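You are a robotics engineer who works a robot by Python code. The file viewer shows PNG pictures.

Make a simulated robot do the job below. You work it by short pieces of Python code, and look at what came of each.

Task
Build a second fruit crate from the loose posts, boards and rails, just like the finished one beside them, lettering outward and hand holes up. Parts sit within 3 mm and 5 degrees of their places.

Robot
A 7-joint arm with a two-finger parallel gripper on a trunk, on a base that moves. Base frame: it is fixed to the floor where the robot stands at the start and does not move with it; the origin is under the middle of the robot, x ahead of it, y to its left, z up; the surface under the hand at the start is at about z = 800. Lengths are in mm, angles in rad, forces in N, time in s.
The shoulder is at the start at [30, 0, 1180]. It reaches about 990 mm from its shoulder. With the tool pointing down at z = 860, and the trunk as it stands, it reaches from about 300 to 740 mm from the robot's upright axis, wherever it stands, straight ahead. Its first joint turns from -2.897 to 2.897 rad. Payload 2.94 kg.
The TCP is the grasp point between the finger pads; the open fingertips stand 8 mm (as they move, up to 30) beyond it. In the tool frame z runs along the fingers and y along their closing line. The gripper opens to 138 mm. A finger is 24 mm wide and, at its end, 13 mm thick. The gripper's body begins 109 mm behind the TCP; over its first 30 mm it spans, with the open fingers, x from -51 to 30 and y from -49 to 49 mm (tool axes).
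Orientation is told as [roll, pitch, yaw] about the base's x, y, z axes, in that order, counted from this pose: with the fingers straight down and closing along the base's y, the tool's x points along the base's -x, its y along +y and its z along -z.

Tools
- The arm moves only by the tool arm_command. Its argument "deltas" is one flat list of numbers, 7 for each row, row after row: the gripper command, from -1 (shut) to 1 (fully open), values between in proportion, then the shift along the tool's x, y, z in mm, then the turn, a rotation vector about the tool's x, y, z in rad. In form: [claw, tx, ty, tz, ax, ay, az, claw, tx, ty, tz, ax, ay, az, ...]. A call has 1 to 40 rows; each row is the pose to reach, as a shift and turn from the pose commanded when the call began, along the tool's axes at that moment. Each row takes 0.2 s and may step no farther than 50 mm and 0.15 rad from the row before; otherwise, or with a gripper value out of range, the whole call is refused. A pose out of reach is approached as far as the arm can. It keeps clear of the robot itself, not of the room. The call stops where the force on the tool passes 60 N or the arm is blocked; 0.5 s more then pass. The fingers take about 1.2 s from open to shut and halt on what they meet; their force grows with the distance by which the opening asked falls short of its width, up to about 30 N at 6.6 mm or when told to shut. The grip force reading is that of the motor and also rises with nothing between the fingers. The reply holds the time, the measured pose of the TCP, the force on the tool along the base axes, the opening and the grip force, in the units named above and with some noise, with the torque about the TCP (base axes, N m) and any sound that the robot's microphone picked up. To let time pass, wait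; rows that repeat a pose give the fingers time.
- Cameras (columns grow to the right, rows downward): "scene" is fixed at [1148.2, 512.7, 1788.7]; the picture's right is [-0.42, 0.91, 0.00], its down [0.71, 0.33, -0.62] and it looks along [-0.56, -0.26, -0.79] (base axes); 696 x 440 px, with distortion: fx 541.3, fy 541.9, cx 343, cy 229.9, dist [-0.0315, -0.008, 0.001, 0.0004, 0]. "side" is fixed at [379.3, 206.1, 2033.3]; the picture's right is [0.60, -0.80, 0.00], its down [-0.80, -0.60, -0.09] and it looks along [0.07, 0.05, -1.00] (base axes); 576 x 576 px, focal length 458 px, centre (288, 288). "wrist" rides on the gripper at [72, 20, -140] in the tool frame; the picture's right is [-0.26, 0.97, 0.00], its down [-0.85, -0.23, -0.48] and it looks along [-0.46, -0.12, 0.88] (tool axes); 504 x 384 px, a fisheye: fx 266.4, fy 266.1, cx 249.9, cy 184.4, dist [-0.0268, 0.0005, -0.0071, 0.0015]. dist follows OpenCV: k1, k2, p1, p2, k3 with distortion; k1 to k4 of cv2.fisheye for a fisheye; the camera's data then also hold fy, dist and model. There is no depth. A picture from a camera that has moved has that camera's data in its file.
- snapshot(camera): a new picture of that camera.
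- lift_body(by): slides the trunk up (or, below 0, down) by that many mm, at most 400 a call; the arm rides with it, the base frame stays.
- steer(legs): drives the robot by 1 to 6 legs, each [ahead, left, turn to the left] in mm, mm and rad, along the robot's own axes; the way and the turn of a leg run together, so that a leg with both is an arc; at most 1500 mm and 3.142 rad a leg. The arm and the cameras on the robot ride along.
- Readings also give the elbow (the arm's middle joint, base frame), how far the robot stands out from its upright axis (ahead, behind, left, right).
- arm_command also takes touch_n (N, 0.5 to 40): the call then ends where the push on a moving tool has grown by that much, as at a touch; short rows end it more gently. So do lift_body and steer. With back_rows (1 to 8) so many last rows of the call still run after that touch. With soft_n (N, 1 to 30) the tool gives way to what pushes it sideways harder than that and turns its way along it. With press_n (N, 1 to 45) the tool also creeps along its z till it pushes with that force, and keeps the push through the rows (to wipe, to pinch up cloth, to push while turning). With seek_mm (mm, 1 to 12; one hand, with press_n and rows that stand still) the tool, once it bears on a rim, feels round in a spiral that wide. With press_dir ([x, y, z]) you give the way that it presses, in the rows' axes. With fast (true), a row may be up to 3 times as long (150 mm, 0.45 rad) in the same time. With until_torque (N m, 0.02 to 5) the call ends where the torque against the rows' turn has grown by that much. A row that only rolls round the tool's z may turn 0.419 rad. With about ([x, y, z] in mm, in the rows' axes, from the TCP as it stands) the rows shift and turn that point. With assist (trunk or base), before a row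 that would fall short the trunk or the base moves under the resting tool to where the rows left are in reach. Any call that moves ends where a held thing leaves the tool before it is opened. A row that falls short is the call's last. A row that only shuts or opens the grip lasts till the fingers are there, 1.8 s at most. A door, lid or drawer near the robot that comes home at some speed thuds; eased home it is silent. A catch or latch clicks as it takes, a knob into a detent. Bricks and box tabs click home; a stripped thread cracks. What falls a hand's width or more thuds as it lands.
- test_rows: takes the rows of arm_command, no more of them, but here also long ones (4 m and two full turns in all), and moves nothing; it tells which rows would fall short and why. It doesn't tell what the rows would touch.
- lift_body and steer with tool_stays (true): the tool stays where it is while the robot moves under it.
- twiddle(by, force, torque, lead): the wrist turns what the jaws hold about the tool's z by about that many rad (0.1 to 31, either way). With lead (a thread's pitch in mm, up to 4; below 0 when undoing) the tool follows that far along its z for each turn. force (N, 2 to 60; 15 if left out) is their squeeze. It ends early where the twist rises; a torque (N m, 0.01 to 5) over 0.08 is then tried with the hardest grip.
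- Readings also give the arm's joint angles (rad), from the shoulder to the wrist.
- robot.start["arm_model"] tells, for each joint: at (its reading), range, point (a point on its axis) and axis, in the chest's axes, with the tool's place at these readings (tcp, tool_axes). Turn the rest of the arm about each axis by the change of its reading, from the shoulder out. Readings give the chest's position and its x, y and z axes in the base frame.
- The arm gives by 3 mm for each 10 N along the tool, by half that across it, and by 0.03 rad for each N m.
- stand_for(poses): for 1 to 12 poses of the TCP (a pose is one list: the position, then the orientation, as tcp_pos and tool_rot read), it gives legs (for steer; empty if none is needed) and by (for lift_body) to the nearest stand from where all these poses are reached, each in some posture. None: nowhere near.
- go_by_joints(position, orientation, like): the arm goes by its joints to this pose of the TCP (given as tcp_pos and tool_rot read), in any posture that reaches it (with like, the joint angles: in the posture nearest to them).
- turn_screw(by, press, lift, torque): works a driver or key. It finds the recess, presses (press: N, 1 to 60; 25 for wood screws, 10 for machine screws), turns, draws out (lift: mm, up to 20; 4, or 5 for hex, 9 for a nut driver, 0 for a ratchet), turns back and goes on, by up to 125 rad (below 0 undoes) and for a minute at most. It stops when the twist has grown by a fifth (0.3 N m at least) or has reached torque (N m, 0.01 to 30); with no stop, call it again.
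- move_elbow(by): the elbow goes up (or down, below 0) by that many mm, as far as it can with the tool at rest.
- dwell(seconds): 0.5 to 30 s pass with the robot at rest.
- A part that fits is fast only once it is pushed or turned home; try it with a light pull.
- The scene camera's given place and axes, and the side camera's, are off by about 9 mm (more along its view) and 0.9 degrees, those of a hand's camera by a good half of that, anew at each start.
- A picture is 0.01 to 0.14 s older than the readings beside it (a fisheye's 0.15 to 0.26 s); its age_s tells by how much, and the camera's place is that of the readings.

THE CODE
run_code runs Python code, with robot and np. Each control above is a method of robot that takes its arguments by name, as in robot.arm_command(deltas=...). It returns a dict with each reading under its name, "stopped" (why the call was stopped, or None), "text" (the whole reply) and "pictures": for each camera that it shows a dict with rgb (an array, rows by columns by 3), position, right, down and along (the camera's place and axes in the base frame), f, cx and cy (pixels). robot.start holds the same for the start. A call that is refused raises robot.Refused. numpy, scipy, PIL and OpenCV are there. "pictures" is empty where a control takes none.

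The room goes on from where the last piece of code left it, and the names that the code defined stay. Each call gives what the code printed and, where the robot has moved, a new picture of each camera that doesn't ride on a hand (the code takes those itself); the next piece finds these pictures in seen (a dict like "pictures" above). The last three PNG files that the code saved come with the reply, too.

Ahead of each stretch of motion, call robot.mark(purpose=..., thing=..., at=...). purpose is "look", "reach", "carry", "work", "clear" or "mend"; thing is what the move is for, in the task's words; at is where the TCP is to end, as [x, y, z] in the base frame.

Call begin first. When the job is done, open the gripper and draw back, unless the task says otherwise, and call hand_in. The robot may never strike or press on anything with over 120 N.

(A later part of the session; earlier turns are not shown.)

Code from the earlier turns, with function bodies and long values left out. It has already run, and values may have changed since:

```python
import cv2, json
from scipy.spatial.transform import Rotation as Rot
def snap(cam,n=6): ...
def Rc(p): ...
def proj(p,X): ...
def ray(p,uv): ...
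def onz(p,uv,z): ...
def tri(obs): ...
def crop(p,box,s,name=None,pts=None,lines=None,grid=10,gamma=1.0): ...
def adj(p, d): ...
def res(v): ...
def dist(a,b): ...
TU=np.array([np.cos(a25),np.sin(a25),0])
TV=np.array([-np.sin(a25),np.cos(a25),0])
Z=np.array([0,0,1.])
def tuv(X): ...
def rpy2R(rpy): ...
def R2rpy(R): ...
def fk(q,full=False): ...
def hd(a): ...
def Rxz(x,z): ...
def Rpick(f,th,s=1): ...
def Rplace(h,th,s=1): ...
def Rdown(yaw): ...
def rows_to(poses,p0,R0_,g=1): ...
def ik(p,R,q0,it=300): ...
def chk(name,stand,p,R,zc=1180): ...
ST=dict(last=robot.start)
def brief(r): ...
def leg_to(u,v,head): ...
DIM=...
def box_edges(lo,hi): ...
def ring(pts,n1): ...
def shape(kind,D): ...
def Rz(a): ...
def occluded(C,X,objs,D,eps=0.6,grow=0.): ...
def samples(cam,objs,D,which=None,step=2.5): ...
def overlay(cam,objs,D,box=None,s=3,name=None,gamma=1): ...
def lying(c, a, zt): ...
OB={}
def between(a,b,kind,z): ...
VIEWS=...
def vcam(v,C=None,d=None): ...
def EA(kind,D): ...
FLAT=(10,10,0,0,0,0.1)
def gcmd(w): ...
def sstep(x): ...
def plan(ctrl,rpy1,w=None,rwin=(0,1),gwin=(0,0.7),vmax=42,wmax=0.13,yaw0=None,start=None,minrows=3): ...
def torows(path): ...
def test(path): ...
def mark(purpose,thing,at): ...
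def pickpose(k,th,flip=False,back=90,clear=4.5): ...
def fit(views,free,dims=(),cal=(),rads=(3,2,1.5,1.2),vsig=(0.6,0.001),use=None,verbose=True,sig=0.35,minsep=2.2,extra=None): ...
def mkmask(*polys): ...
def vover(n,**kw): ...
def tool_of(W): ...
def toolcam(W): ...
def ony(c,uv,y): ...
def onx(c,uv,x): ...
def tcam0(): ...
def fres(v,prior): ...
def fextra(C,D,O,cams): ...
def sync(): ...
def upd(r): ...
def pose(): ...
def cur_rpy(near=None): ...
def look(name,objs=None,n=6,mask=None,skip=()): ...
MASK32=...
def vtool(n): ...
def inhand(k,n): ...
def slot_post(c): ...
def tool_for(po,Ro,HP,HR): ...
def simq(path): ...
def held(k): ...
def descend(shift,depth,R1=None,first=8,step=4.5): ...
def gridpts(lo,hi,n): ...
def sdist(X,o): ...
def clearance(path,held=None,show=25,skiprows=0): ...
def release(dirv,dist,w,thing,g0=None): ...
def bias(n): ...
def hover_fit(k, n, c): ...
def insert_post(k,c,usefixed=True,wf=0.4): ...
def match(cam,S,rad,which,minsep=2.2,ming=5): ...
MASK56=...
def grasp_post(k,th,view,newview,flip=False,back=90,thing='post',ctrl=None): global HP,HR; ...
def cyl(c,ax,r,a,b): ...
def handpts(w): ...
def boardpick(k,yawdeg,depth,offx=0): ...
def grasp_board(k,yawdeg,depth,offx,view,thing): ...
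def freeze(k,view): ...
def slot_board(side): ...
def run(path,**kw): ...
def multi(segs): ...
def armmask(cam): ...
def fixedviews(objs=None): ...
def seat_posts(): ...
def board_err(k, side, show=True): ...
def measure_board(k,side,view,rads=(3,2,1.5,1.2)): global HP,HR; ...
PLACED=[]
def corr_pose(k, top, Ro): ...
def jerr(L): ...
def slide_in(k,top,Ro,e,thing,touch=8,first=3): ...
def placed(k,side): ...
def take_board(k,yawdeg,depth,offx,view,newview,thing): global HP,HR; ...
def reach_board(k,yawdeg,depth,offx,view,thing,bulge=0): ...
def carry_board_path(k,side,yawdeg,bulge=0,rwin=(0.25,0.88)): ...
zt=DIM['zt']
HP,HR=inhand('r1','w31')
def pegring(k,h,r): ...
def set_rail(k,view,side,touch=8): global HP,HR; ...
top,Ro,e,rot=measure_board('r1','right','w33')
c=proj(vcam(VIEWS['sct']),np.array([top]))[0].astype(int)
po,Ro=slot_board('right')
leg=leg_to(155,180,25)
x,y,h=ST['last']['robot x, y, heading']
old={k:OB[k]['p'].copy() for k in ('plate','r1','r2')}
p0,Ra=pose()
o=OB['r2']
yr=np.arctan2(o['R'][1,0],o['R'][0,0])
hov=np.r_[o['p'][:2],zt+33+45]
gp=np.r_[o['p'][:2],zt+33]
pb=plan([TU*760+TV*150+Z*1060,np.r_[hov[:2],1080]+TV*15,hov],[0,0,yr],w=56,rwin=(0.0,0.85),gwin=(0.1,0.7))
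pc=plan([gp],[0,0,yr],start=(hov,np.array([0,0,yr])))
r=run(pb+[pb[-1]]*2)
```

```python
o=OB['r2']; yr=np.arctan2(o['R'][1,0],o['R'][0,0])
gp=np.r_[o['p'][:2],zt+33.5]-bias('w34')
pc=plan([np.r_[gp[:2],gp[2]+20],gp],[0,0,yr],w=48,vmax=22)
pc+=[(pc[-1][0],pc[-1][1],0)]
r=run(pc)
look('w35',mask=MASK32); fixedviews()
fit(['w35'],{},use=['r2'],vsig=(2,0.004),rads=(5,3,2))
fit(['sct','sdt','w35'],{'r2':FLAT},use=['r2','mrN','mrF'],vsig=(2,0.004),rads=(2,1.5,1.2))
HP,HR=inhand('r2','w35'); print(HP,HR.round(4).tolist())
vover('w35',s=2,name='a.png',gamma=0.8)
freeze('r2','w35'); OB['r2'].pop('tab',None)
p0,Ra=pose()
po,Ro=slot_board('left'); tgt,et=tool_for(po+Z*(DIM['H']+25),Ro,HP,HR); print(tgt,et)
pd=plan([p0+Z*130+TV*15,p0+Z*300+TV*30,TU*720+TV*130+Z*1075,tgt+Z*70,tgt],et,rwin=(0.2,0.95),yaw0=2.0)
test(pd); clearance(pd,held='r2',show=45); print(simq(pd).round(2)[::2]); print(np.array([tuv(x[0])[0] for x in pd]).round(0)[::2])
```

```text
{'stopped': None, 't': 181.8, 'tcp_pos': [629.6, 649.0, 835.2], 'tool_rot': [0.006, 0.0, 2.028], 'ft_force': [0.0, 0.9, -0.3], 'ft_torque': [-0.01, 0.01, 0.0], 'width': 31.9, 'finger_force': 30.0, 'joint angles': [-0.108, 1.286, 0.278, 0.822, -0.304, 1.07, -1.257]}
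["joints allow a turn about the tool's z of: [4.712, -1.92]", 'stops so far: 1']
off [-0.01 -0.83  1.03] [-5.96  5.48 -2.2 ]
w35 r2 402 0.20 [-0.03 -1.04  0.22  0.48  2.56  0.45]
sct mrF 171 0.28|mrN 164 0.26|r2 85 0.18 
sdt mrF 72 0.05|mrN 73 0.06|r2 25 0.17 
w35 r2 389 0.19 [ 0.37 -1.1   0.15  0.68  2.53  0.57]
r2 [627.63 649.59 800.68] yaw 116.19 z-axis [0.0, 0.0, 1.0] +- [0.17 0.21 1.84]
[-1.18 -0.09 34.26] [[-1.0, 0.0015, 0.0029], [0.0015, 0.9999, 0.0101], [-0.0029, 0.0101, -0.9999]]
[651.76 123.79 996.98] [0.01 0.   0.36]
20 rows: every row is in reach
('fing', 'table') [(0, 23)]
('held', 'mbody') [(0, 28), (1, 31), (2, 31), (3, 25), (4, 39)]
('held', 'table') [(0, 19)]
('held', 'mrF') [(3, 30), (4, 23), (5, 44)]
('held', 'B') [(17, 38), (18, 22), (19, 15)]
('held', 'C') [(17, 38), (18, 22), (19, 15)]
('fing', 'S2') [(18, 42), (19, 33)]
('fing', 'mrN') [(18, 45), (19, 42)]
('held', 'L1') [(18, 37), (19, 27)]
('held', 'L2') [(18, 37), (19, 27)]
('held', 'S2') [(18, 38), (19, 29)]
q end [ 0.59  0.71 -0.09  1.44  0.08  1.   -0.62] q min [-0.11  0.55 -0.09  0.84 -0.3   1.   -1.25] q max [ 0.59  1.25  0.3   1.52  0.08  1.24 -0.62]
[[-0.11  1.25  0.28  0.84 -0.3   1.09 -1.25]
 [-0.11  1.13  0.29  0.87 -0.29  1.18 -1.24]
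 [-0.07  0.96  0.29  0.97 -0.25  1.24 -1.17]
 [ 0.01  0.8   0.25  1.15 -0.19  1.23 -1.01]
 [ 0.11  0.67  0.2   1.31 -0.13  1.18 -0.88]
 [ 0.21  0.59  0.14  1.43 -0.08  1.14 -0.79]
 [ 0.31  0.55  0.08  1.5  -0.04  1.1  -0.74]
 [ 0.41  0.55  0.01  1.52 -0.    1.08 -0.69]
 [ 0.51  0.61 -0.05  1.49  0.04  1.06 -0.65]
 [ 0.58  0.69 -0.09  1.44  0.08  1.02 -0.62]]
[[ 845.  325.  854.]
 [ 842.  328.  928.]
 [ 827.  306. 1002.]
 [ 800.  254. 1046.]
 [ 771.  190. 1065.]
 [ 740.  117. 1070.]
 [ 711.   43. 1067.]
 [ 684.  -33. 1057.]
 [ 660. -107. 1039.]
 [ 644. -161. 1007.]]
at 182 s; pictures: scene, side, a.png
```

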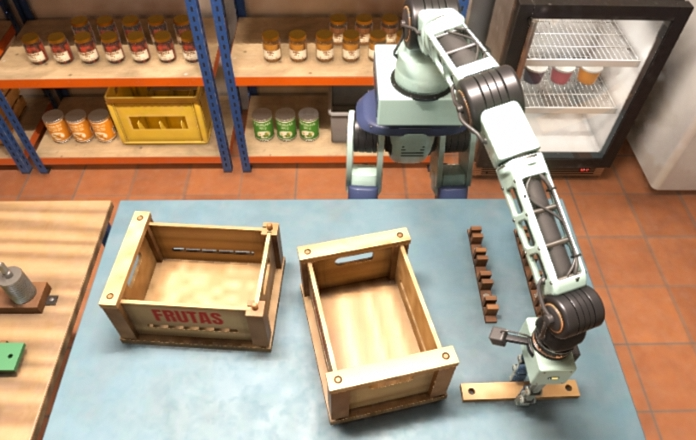

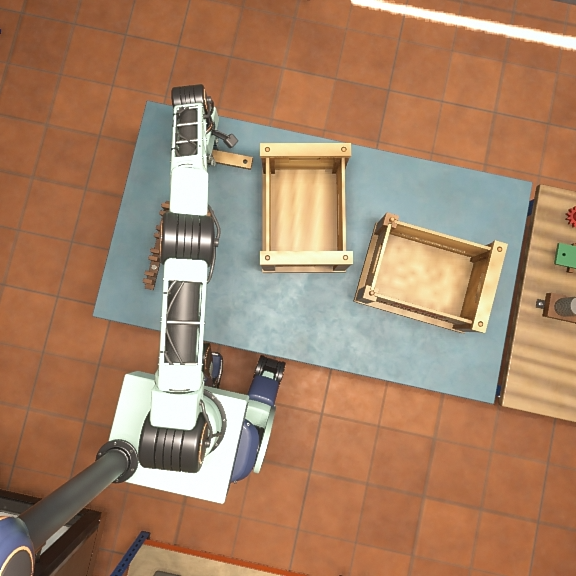

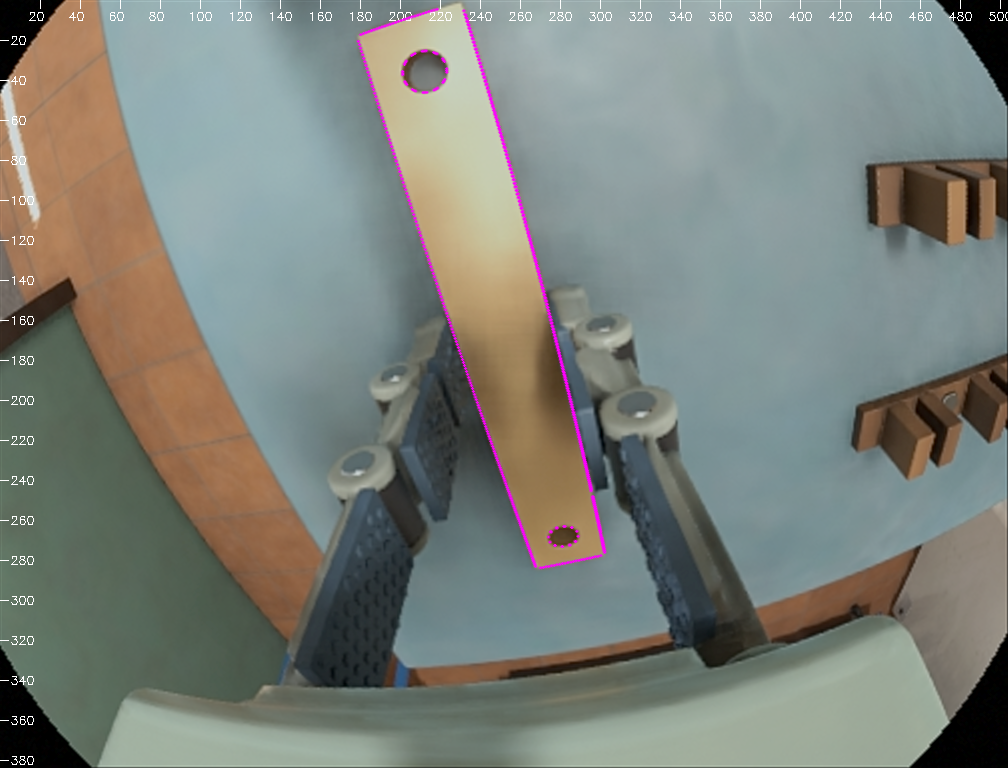

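```python
HR=Rot.from_matrix(np.array([[-1,0.0015,0.0029],[0.0015,1,0],[-0.0029,0,-1]])).as_matrix()
tgt,et=tool_for(po+Z*(DIM['H']+25),Ro,HP,HR)
pd=plan([p0+Z*130+TV*25,p0+Z*310+TV*65,TU*720+TV*130+Z*1070,tgt+Z*70,tgt],et,rwin=(0.2,0.95),yaw0=2.0)
assert test(pd); clearance(pd,held='r2',show=35)
mark('carry','rail',tgt-Z*25)
r=run(pd+[pd[-1]]*2)
look('w36',mask=MASK32); held('r2')
top,Ro,e,rot=measure_board('r2','left','w36')
vover('w36',s=2.5,name='a.png',gamma=0.8)
cam=vcam(VIEWS['w36'])
crop(VIEWS['w36']['img'],(190,15,240,57),20,name='b.png',lines=[proj(cam,pegring('C',13,3.5)),proj(cam,pegring('C',10,6))],gamma=0.6)
c=proj(vcam(VIEWS['sct']),np.array([top]))[0].astype(int); vover('sct',box=(c[0]-70,c[1]-70,c[0]+70,c[1]+70),s=7,name='c.png',gamma=0.8)
```

```text
20 rows: every row is in reach
('fing', 'table') [(0, 23)]
('held', 'mbody') [(0, 29)]
('held', 'table') [(0, 19)]
('held', 'mrF') [(4, 35)]
('held', 'B') [(18, 22), (19, 15)]
('held', 'C') [(18, 22), (19, 15)]
('fing', 'S2') [(19, 33)]
('held', 'L1') [(19, 27)]
('held', 'L2') [(19, 27)]
('held', 'S2') [(19, 29)]
q end [ 0.58  0.7  -0.1   1.45  0.07  0.99 -0.61] q min [-0.12  0.54 -0.1   0.83 -0.3   0.99 -1.25] q max [ 0.58  1.25  0.3   1.53  0.07  1.26 -0.61]
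{'stopped': None, 't': 186.4, 'tcp_pos': [652.2, 123.2, 992.6], 'tool_rot': [0.001, 0.005, 0.363], 'ft_force': [0.0, -0.2, -0.9], 'ft_torque': [-0.02, -0.01, -0.03], 'width': 31.9, 'finger_force': 29.8, 'joint angles': [0.579, 0.719, -0.098, 1.44, 0.077, 0.991, -0.625]}
['mean force: [-0.11, 0.07, -0.8]', "joints allow a turn about the tool's z of: [4.189, -2.967]", 'stops so far: 1']
off [ 2.58 -1.13 -5.73] [2.03 2.   4.68]
plate [-0.18 -0.23  0.  ] 20.651725129849254
board bottom - post tops (along, across, up) [ 0.92 -1.41 19.08] rot mrad [1.91 1.76 0.16] post gap 185.90333451196926
sct A 40 0.12|B 33 0.13|C 2 0.20|D 44 0.11|L1 77 0.29|L2 140 0.23|S1 18 0.41|S2 17 0.16|mrF 170 0.29|mrN 164 0.20|plate 106 0.20|r1 159 0.44|r2 38 0.17 
sdt A 29 0.38|D 15 0.30|L1 99 0.29|L2 44 0.10|S1 23 0.33|mrF 72 0.05|mrN 49 0.06|r1 74 0.39 
w36 A 72 0.26|B 2 0.49|C 34 0.13|D 93 0.18|L1 172 0.24|L2 120 0.14|S1 40 0.06|mrF 143 0.13|mrN 195 0.12|plate 50 0.24|r1 204 0.17|r2 386 0.25 [ 0.11 -1.29 -0.66  1.08 -1.42  1.02]
A [832.84 -91.71 818.25] yaw 111.31 z-axis [0.0007, 0.0017, 1.0] +- [0.21 0.19 2.24 2.33 8.7 ]
B [738.96 157.39 818.25] yaw -158.55 z-axis [-0.0013, 0.0035, 1.0] +- [ 0.27  0.26  2.75  2.68 10.93]
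C [564.93  91.16 818.25] yaw -68.52 z-axis [-0.0049, 0.0044, 1.0] +- [0.29 0.17 1.65 2.75 6.22]
D [ 659.19 -157.75  818.25] yaw 20.65 z-axis [0.0011, 0.002, 1.0] +- [0.2  0.21 2.42 2.07 9.44]
r2 [653.66 122.96 956.58] yaw 20.69 z-axis [-0.0052, 0.0108, 0.9999] +- [0.08 0.09 0.25 6.02 3.22 0.67]
in hand [-1.21 -0.19 34.54] [0.   3.14 0.02] [0.0063, 0.0141, -0.9999]
board bottom - post tops (along, across, up) [ 1.31 -2.41 18.86] rot mrad [-11.94  -1.02  -1.26] post gap 186.57391288622574
at 186 s; pictures: scene, side, a.png, b.png, c.png
```

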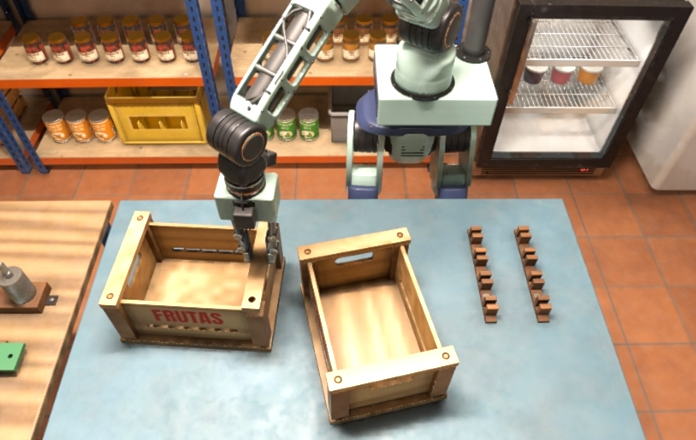

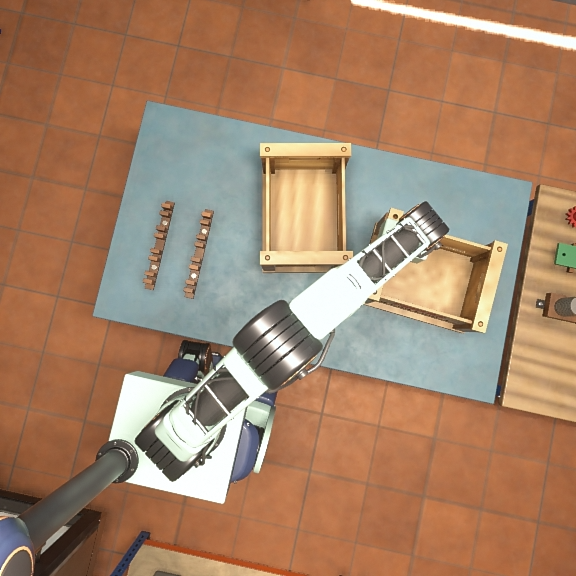

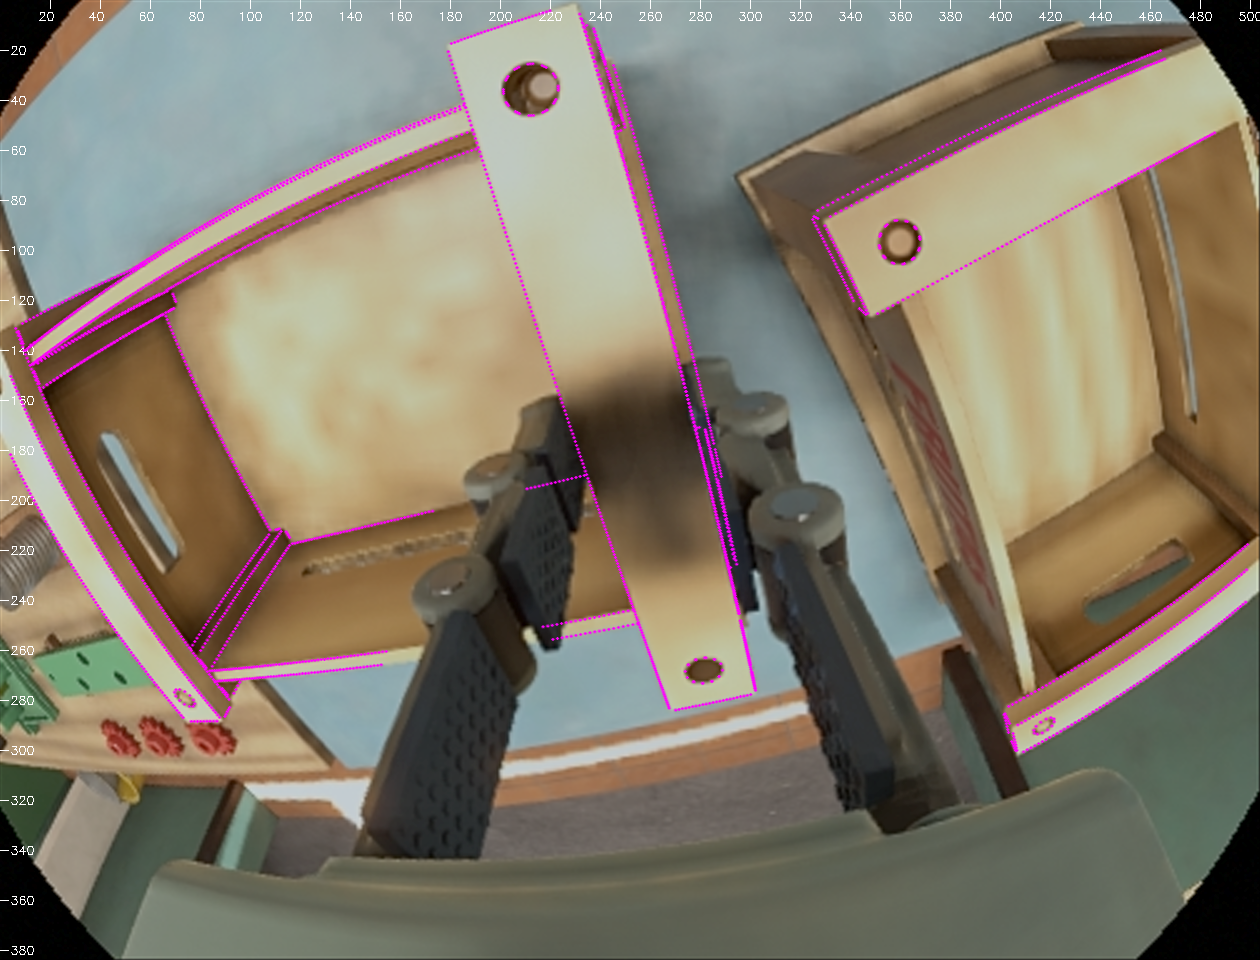

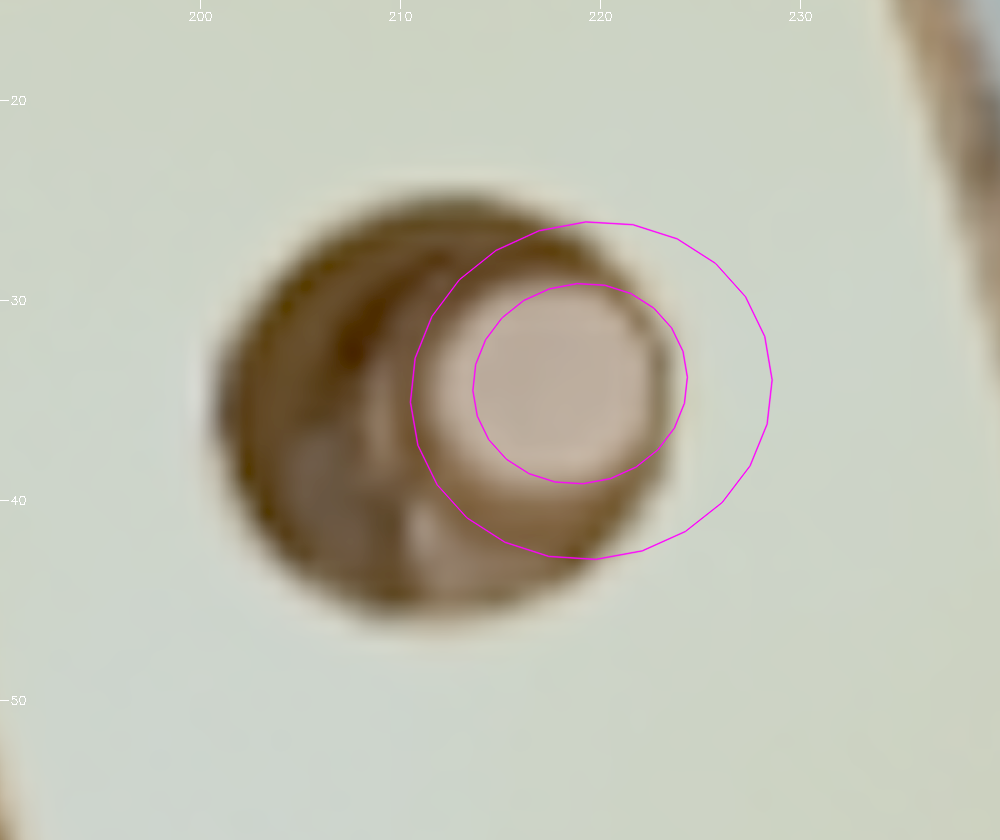

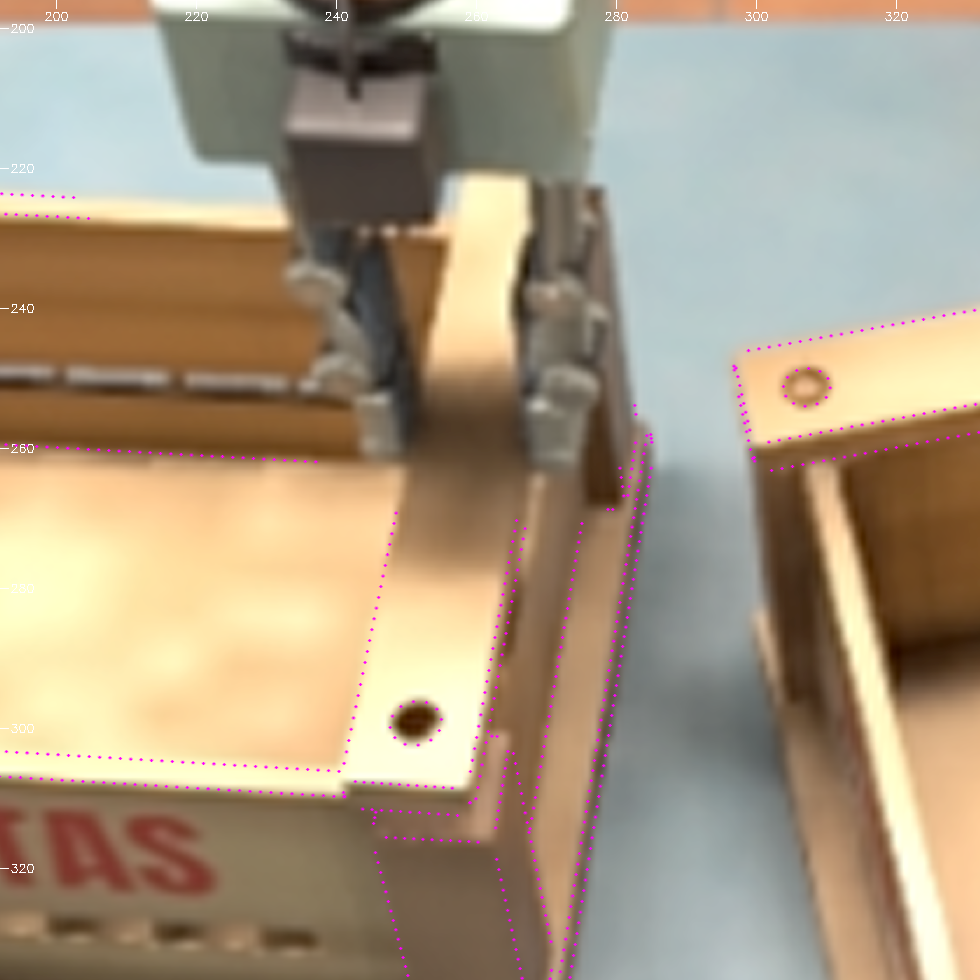

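```python
seat_posts()
r=set_rail('r2','w36','left')
look('w37',mask=MASK32); held('r2')
top,Ro,e,rot=measure_board('r2','left','w37')
vover('w37',s=2.5,name='a.png',gamma=0.8)
c=proj(vcam(VIEWS['sct']),np.array([top]))[0].astype(int); crop(VIEWS['sct']['img'],(c[0]-70,c[1]-70,c[0]+70,c[1]+70),7,name='c.png',gamma=0.8)
```

```text
board bottom - post tops (along, across, up) [ 0.99 -1.54 18.86] rot mrad [ 2.14 -1.03  0.61] post gap 185.90333451196926
{'stopped': None, 't': 188.2, 'tcp_pos': [651.5, 122.5, 973.0], 'tool_rot': [0.003, 0.003, 0.363], 'ft_force': [-1.4, -0.4, 7.1], 'ft_torque': [0.1, 0.03, 0.0], 'width': 31.9, 'finger_force': 29.8, 'joint angles': [0.581, 0.744, -0.094, 1.456, 0.08, 0.949, -0.628]}
["joints allow a turn about the tool's z of: [4.189, -2.967]", 'stops so far: 1']
off [ 1.09 -0.44  6.09] [ 3.63 -1.89  1.41]
shift [-1.46  1.18  0.  ] went down 16.763154143312818 of 18.857454731728126
plate [-0.07 -0.12  0.  ] 20.599403441663956
board bottom - post tops (along, across, up) [-0.17 -0.29  1.12] rot mrad [ 2.17 -1.93  1.43] post gap 185.90333451196918
sct A 40 0.12|B 24 0.26|C 1 0.16|D 44 0.11|L1 75 0.28|L2 142 0.24|S1 18 0.40|S2 16 0.20|mrF 170 0.28|mrN 165 0.20|plate 113 0.20|r1 159 0.44|r2 40 0.16 
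sdt A 28 0.38|D 15 0.30|L1 99 0.29|L2 46 0.12|S1 23 0.33|mrF 72 0.06|mrN 50 0.06|r1 73 0.41 
w37 A 76 0.33|B 4 0.31|C 24 0.08|D 84 0.16|L1 172 0.24|L2 129 0.10|S1 41 0.09|mrF 134 0.15|mrN 202 0.13|plate 110 0.18|r1 179 0.20|r2 323 0.23 [ 0.38 -2.49 -0.29  2.37 -2.36  0.82]
A [832.78 -91.82 818.25] yaw 110.85 z-axis [-0.0, 0.0022, 1.0] +- [0.21 0.2  2.33 2.41 8.84]
B [738.5  156.89 818.25] yaw -159.16 z-axis [-0.0027, -0.0044, 1.0] +- [ 0.31  0.29  2.77  3.51 11.5 ]
C [565.07  91.04 818.25] yaw -69.04 z-axis [0.0004, -0.0015, 1.0] +- [0.26 0.17 1.76 3.42 7.26]
D [ 659.12 -157.72  818.25] yaw 20.68 z-axis [0.0021, 0.0012, 1.0] +- [0.2  0.2  2.66 2.09 9.83]
r2 [652.25 123.74 938.79] yaw 20.72 z-axis [-0.0051, 0.0117, 0.9999] +- [0.08 0.09 0.25 5.93 3.18 0.66]
in hand [-1.24 -0.18 34.56] [0.   3.14 0.02] [0.0054, 0.0149, -0.9999]
board bottom - post tops (along, across, up) [ 0.61 -0.1   1.07] rot mrad [-12.77  -0.58  -0.25] post gap 185.04489136962164
at 188 s; pictures: scene, side, a.png, c.png
```

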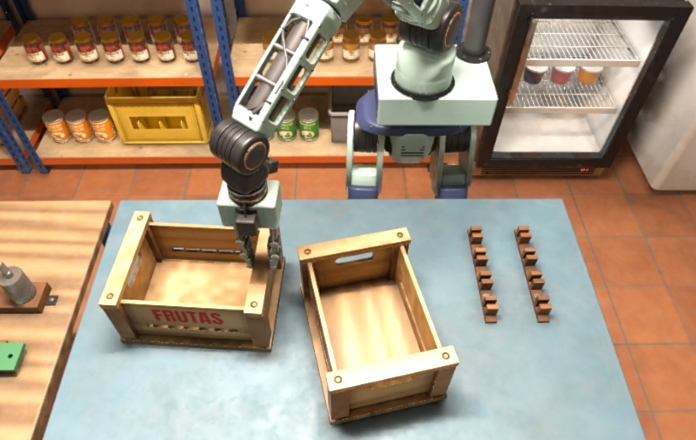

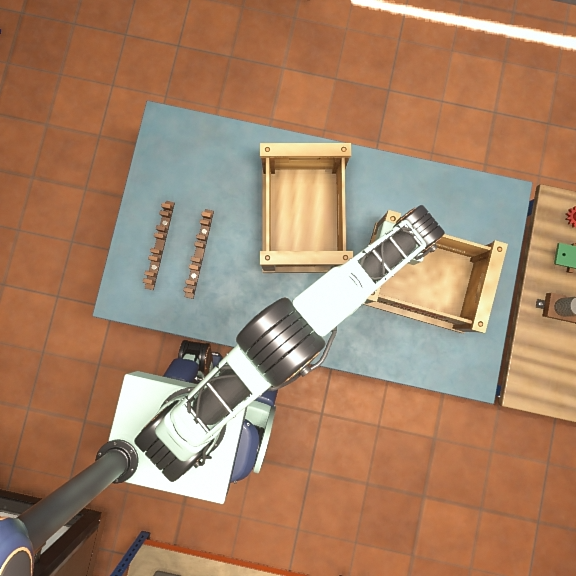

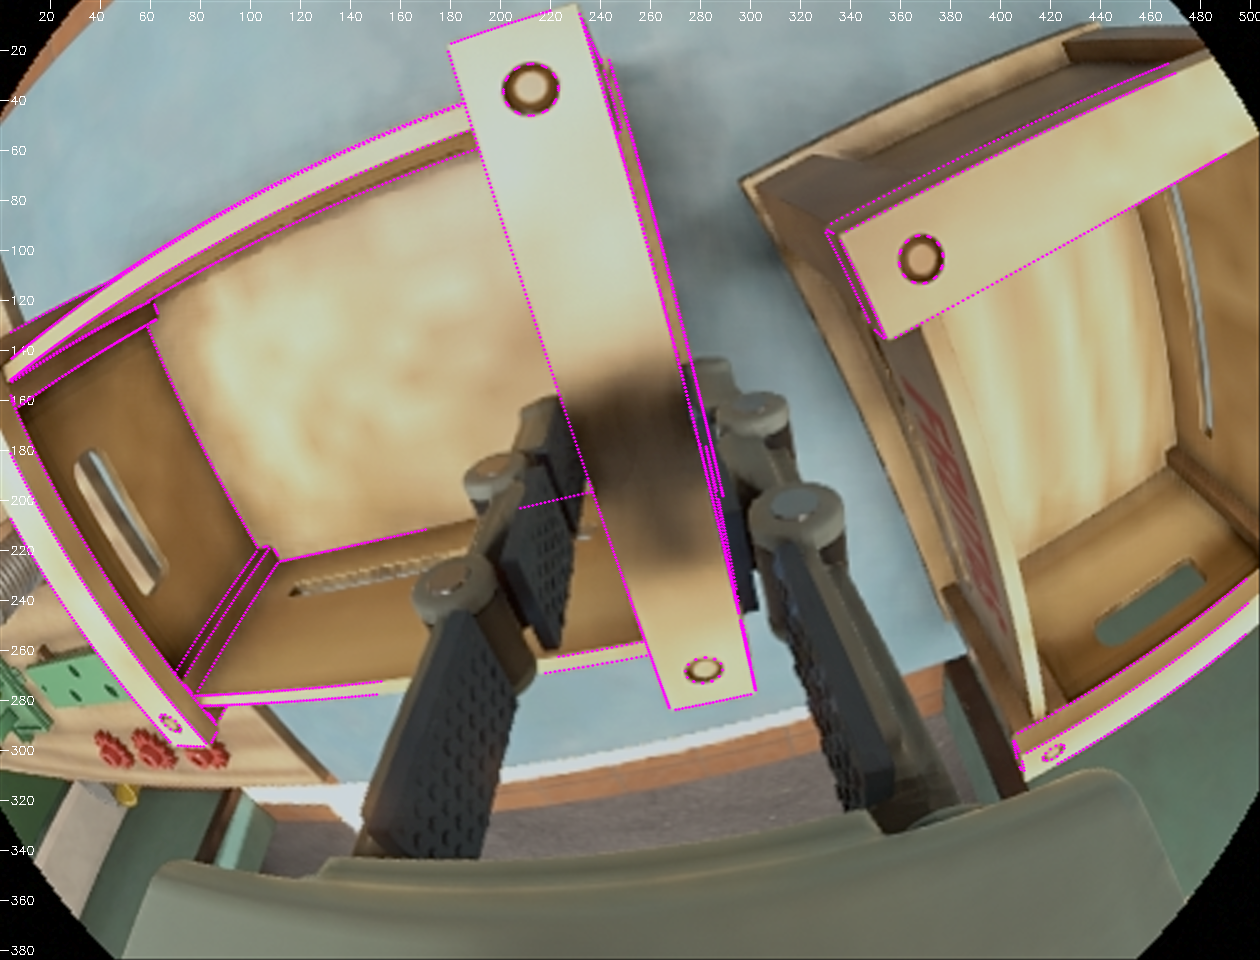

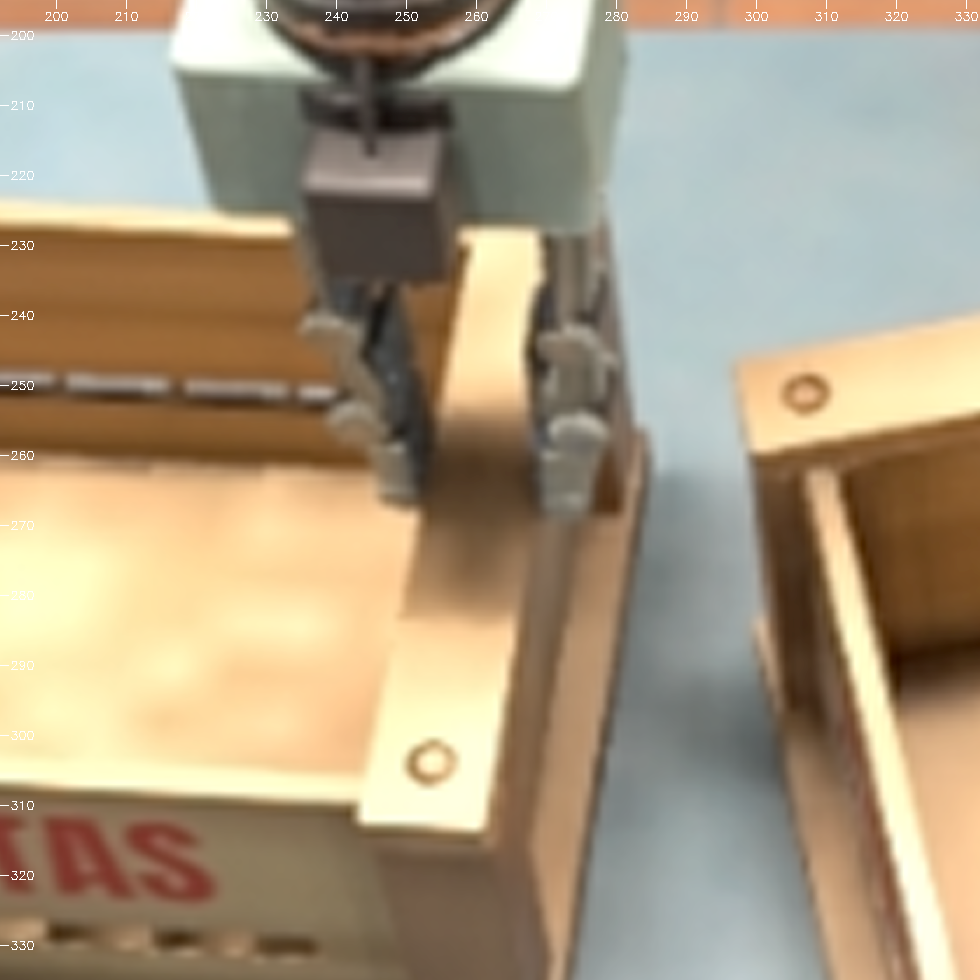

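```python
po,Ro=slot_board('left'); OB['r2']=dict(kind='rail',p=po+Z*(DIM['H']+0.8),R=Ro); PLACED.append('r2')
p0,Ra=pose(); e0=cur_rpy(0.36); ST['g']=56
end=TU*490+TV*(-200)+Z*1075
path=[(p0+Z*2,Ra,56)]+plan([p0+Z*90,p0+Z*110-TU*40,end],e0,w=100,gwin=(0.35,0.9),vmax=36)
assert test(path); clearance(path,show=25,skiprows=3)
mark('clear','rail',end); r=run(path)
W=look('w38'); fixedviews()
crop(W,(0,0,504,384),2.5,name='a.png',gamma=0.8)
crop(VIEWS['sct']['img'],(80,190,480,430),3.2,name='b.png',gamma=0.9)
crop(VIEWS['sdt']['img'],(240,120,540,360),4,name='c.png',gamma=0.9)
```

```text
10 rows: every row is in reach
q end [ 0.77  0.4  -0.15  1.71  0.07  1.04 -0.88] q min [ 0.58  0.4  -0.15  1.42  0.07  0.97 -0.88] q max [ 0.77  0.75 -0.09  1.71  0.08  1.1  -0.62]
{'stopped': None, 't': 190.7, 'tcp_pos': [526.2, 28.7, 1070.4], 'tool_rot': [0.002, -0.006, 0.365], 'ft_force': [-0.1, 1.1, 0.7], 'ft_torque': [-0.05, -0.01, 0.0], 'width': 99.6, 'finger_force': 0.2, 'joint angles': [0.777, 0.393, -0.15, 1.744, 0.073, 1.009, -0.887]}
["joints allow a turn about the tool's z of: [4.712, -2.967]", 'stops so far: 1']
off [-1.87  1.15 -4.67] [ 0.3  -5.85  2.8 ]
at 191 s; pictures: scene, side, a.png, b.png, c.png
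```

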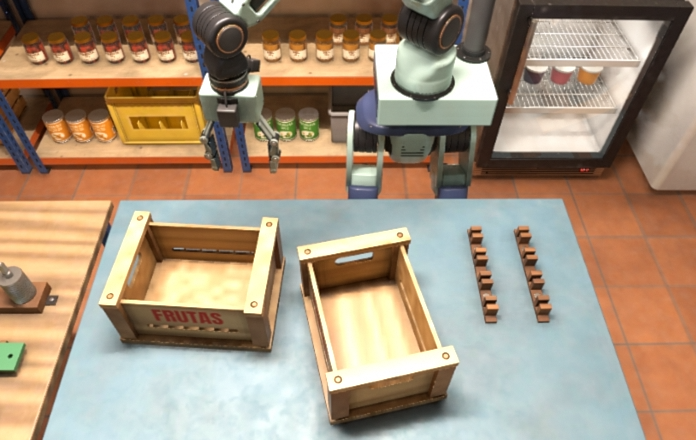

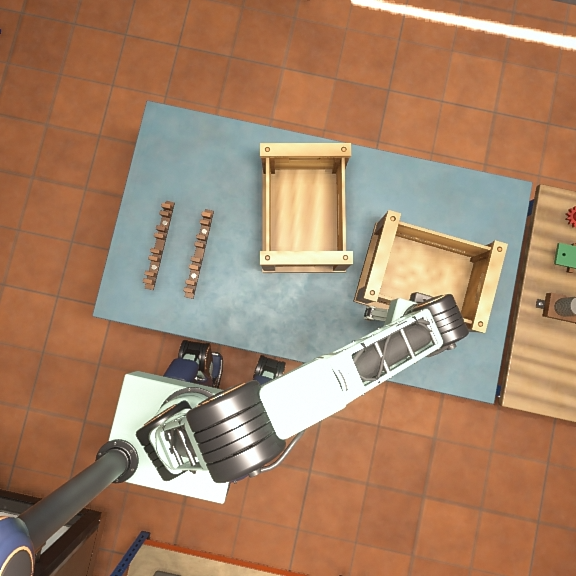

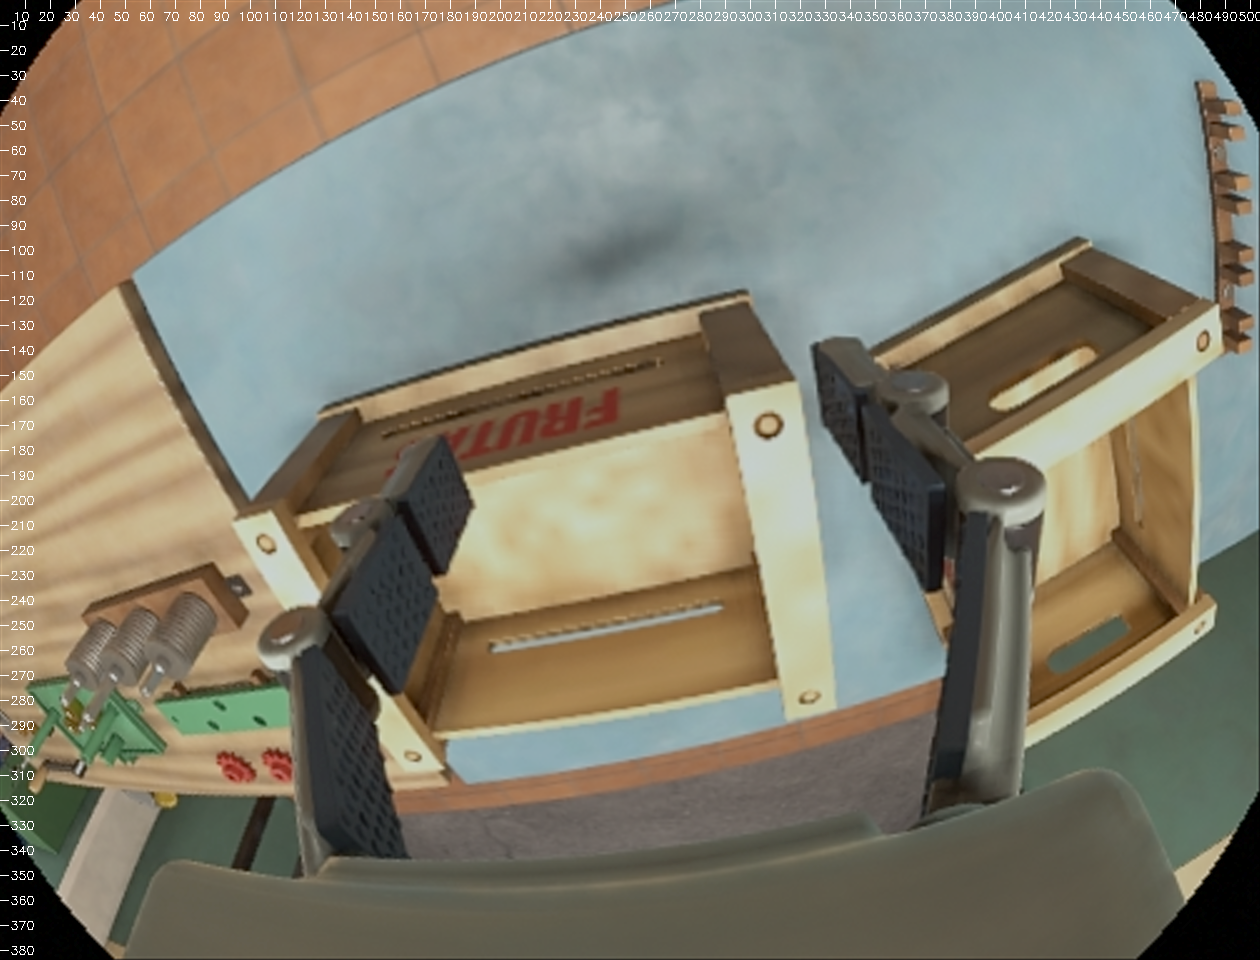

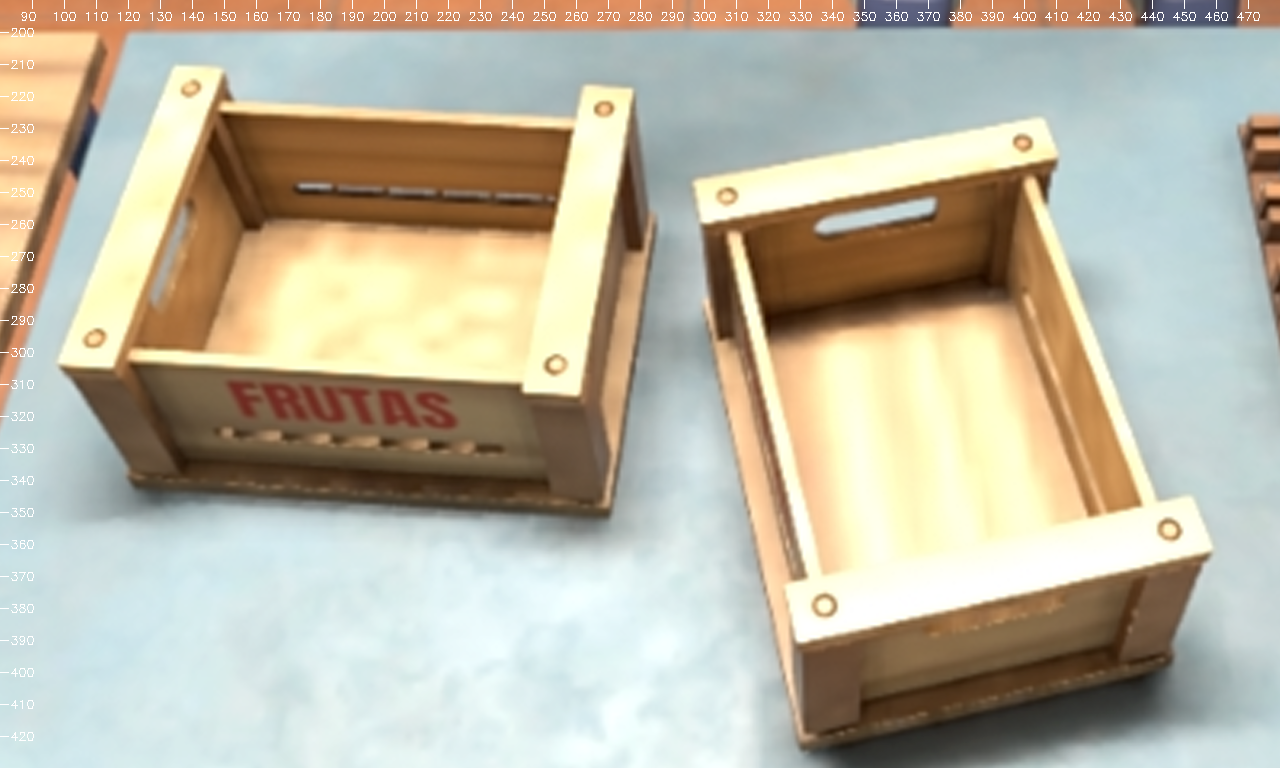

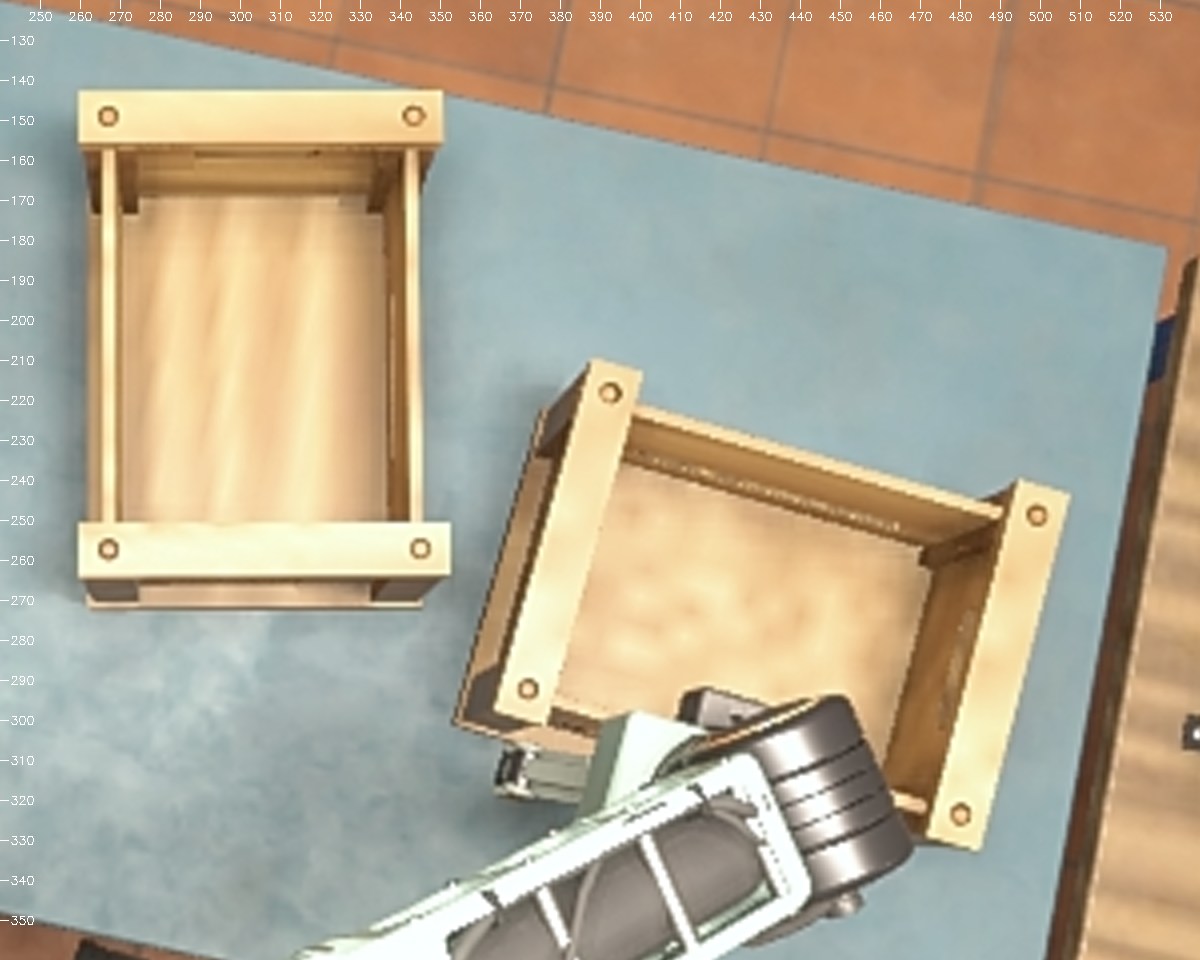

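```python
p,R=pose(); w=ST['last']['width']
m=np.zeros((384,504),np.uint8)
for poly in ([(100,250),(130,200),(170,168),(195,200),(160,290),(165,345),(115,355)],[(320,130),(350,132),(385,150),(425,185),(415,330),(365,335),(365,240),(325,175)],[(20,384),(60,340),(350,320),(440,300),(480,350),(480,384)]):
    cv2.fillPoly(m,[np.array(poly,np.int32)],1)
print(MASK32.dtype,MASK32.shape,MASK32[370,250],MASK32[100,100])
VIEWS['w38']['img']['mask']=(m>0) if MASK32[370,250] else (m==0)
parts=['A','B','C','D','L1','L2','S1','S2','r1','r2']
seat_posts()
fit(['w38'],{},use=parts+['plate','mrN','mrF'],vsig=(3,0.005),rads=(5,3,2),verbose=False)
fit(['sct','sdt','w38'],{'plate':FLAT},use=['plate','mrN','mrF'],vsig=(3,0.005),rads=(1.5,1.2),verbose=False); seat_posts()
nom={}
for k,side in (('L1','near'),('L2','far'),('S1','right'),('S2','left'),('r1','right'),('r2','left')):
    po,Ro=slot_board(side)
    if OB[k]['R'][:,0]@Ro[:,0]<0: Ro=Ro@Rz(180)
    if k[0]=='r': po=np.r_[po[:2],(OB['mrN']['p'][2]+OB['mrF']['p'][2])/2]
    OB[k]=dict(kind=OB[k]['kind'],p=po,R=Ro)
nom={k:(OB[k]['p'].copy(),OB[k]['R'].copy()) for k in parts}
fit(['sct','sdt','w38'],{k:(2,2,2,0.02,0.02,0.02) for k in parts},use=parts+['plate','mrN','mrF'],vsig=(3,0.005),rads=(2,1.5,1.2),verbose=False)
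for k in parts: print(k,(nom[k][1].T@(OB[k]['p']-nom[k][0])).round(1),'deg %.1f'%np.degrees(Rot.from_matrix(nom[k][1].T@OB[k]['R']).magnitude()))
vover('sct',box=(85,195,300,360),s=5,name='a.png')
crop(VIEWS['w29']['img'],(180,80,300,220),7,name='b.png',gamma=0.8)
```

```text
uint8 (384, 504) 1 0
A [ 0.4  0.1 -0.1] deg 0.6
B [ 0.1 -0.1  0.8] deg 0.5
C [ 0.4 -0.4  0.1] deg 0.6
D [0.4 0.2 0.4] deg 0.4
L1 [-0.   0.9  0.6] deg 0.1
L2 [-0.   0.2  0.5] deg 0.1
S1 [-0.  -0.8 -0.3] deg 0.1
S2 [-0.  -0.2  0. ] deg 0.1
r1 [0.8 1.1 0.2] deg 1.2
r2 [0.6 0.  0. ] deg 0.3
at 191 s; pictures: a.png, b.png
```

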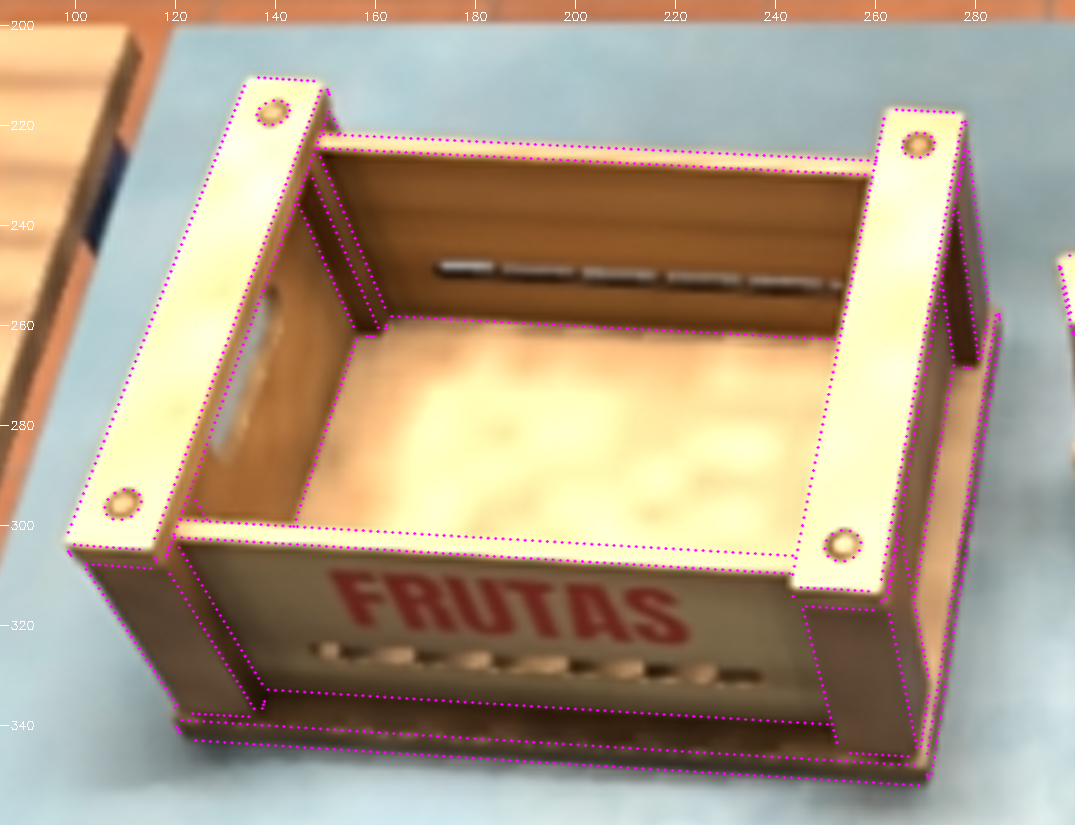

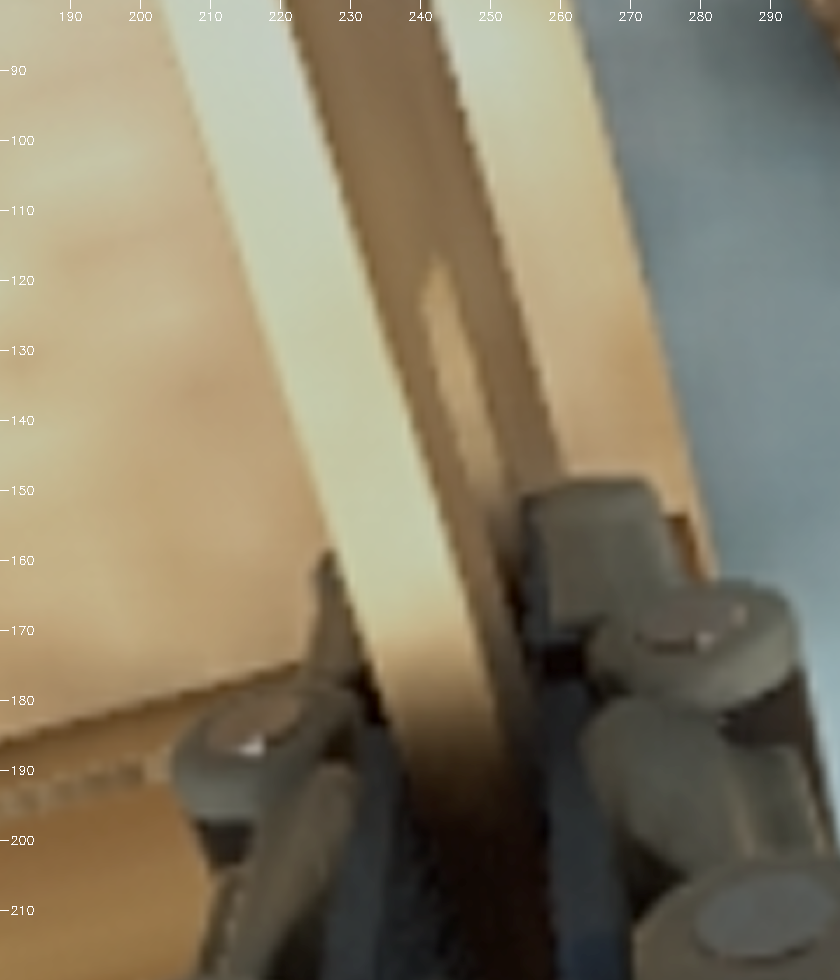

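Request:
hand_in()

```text
Handed in.
```

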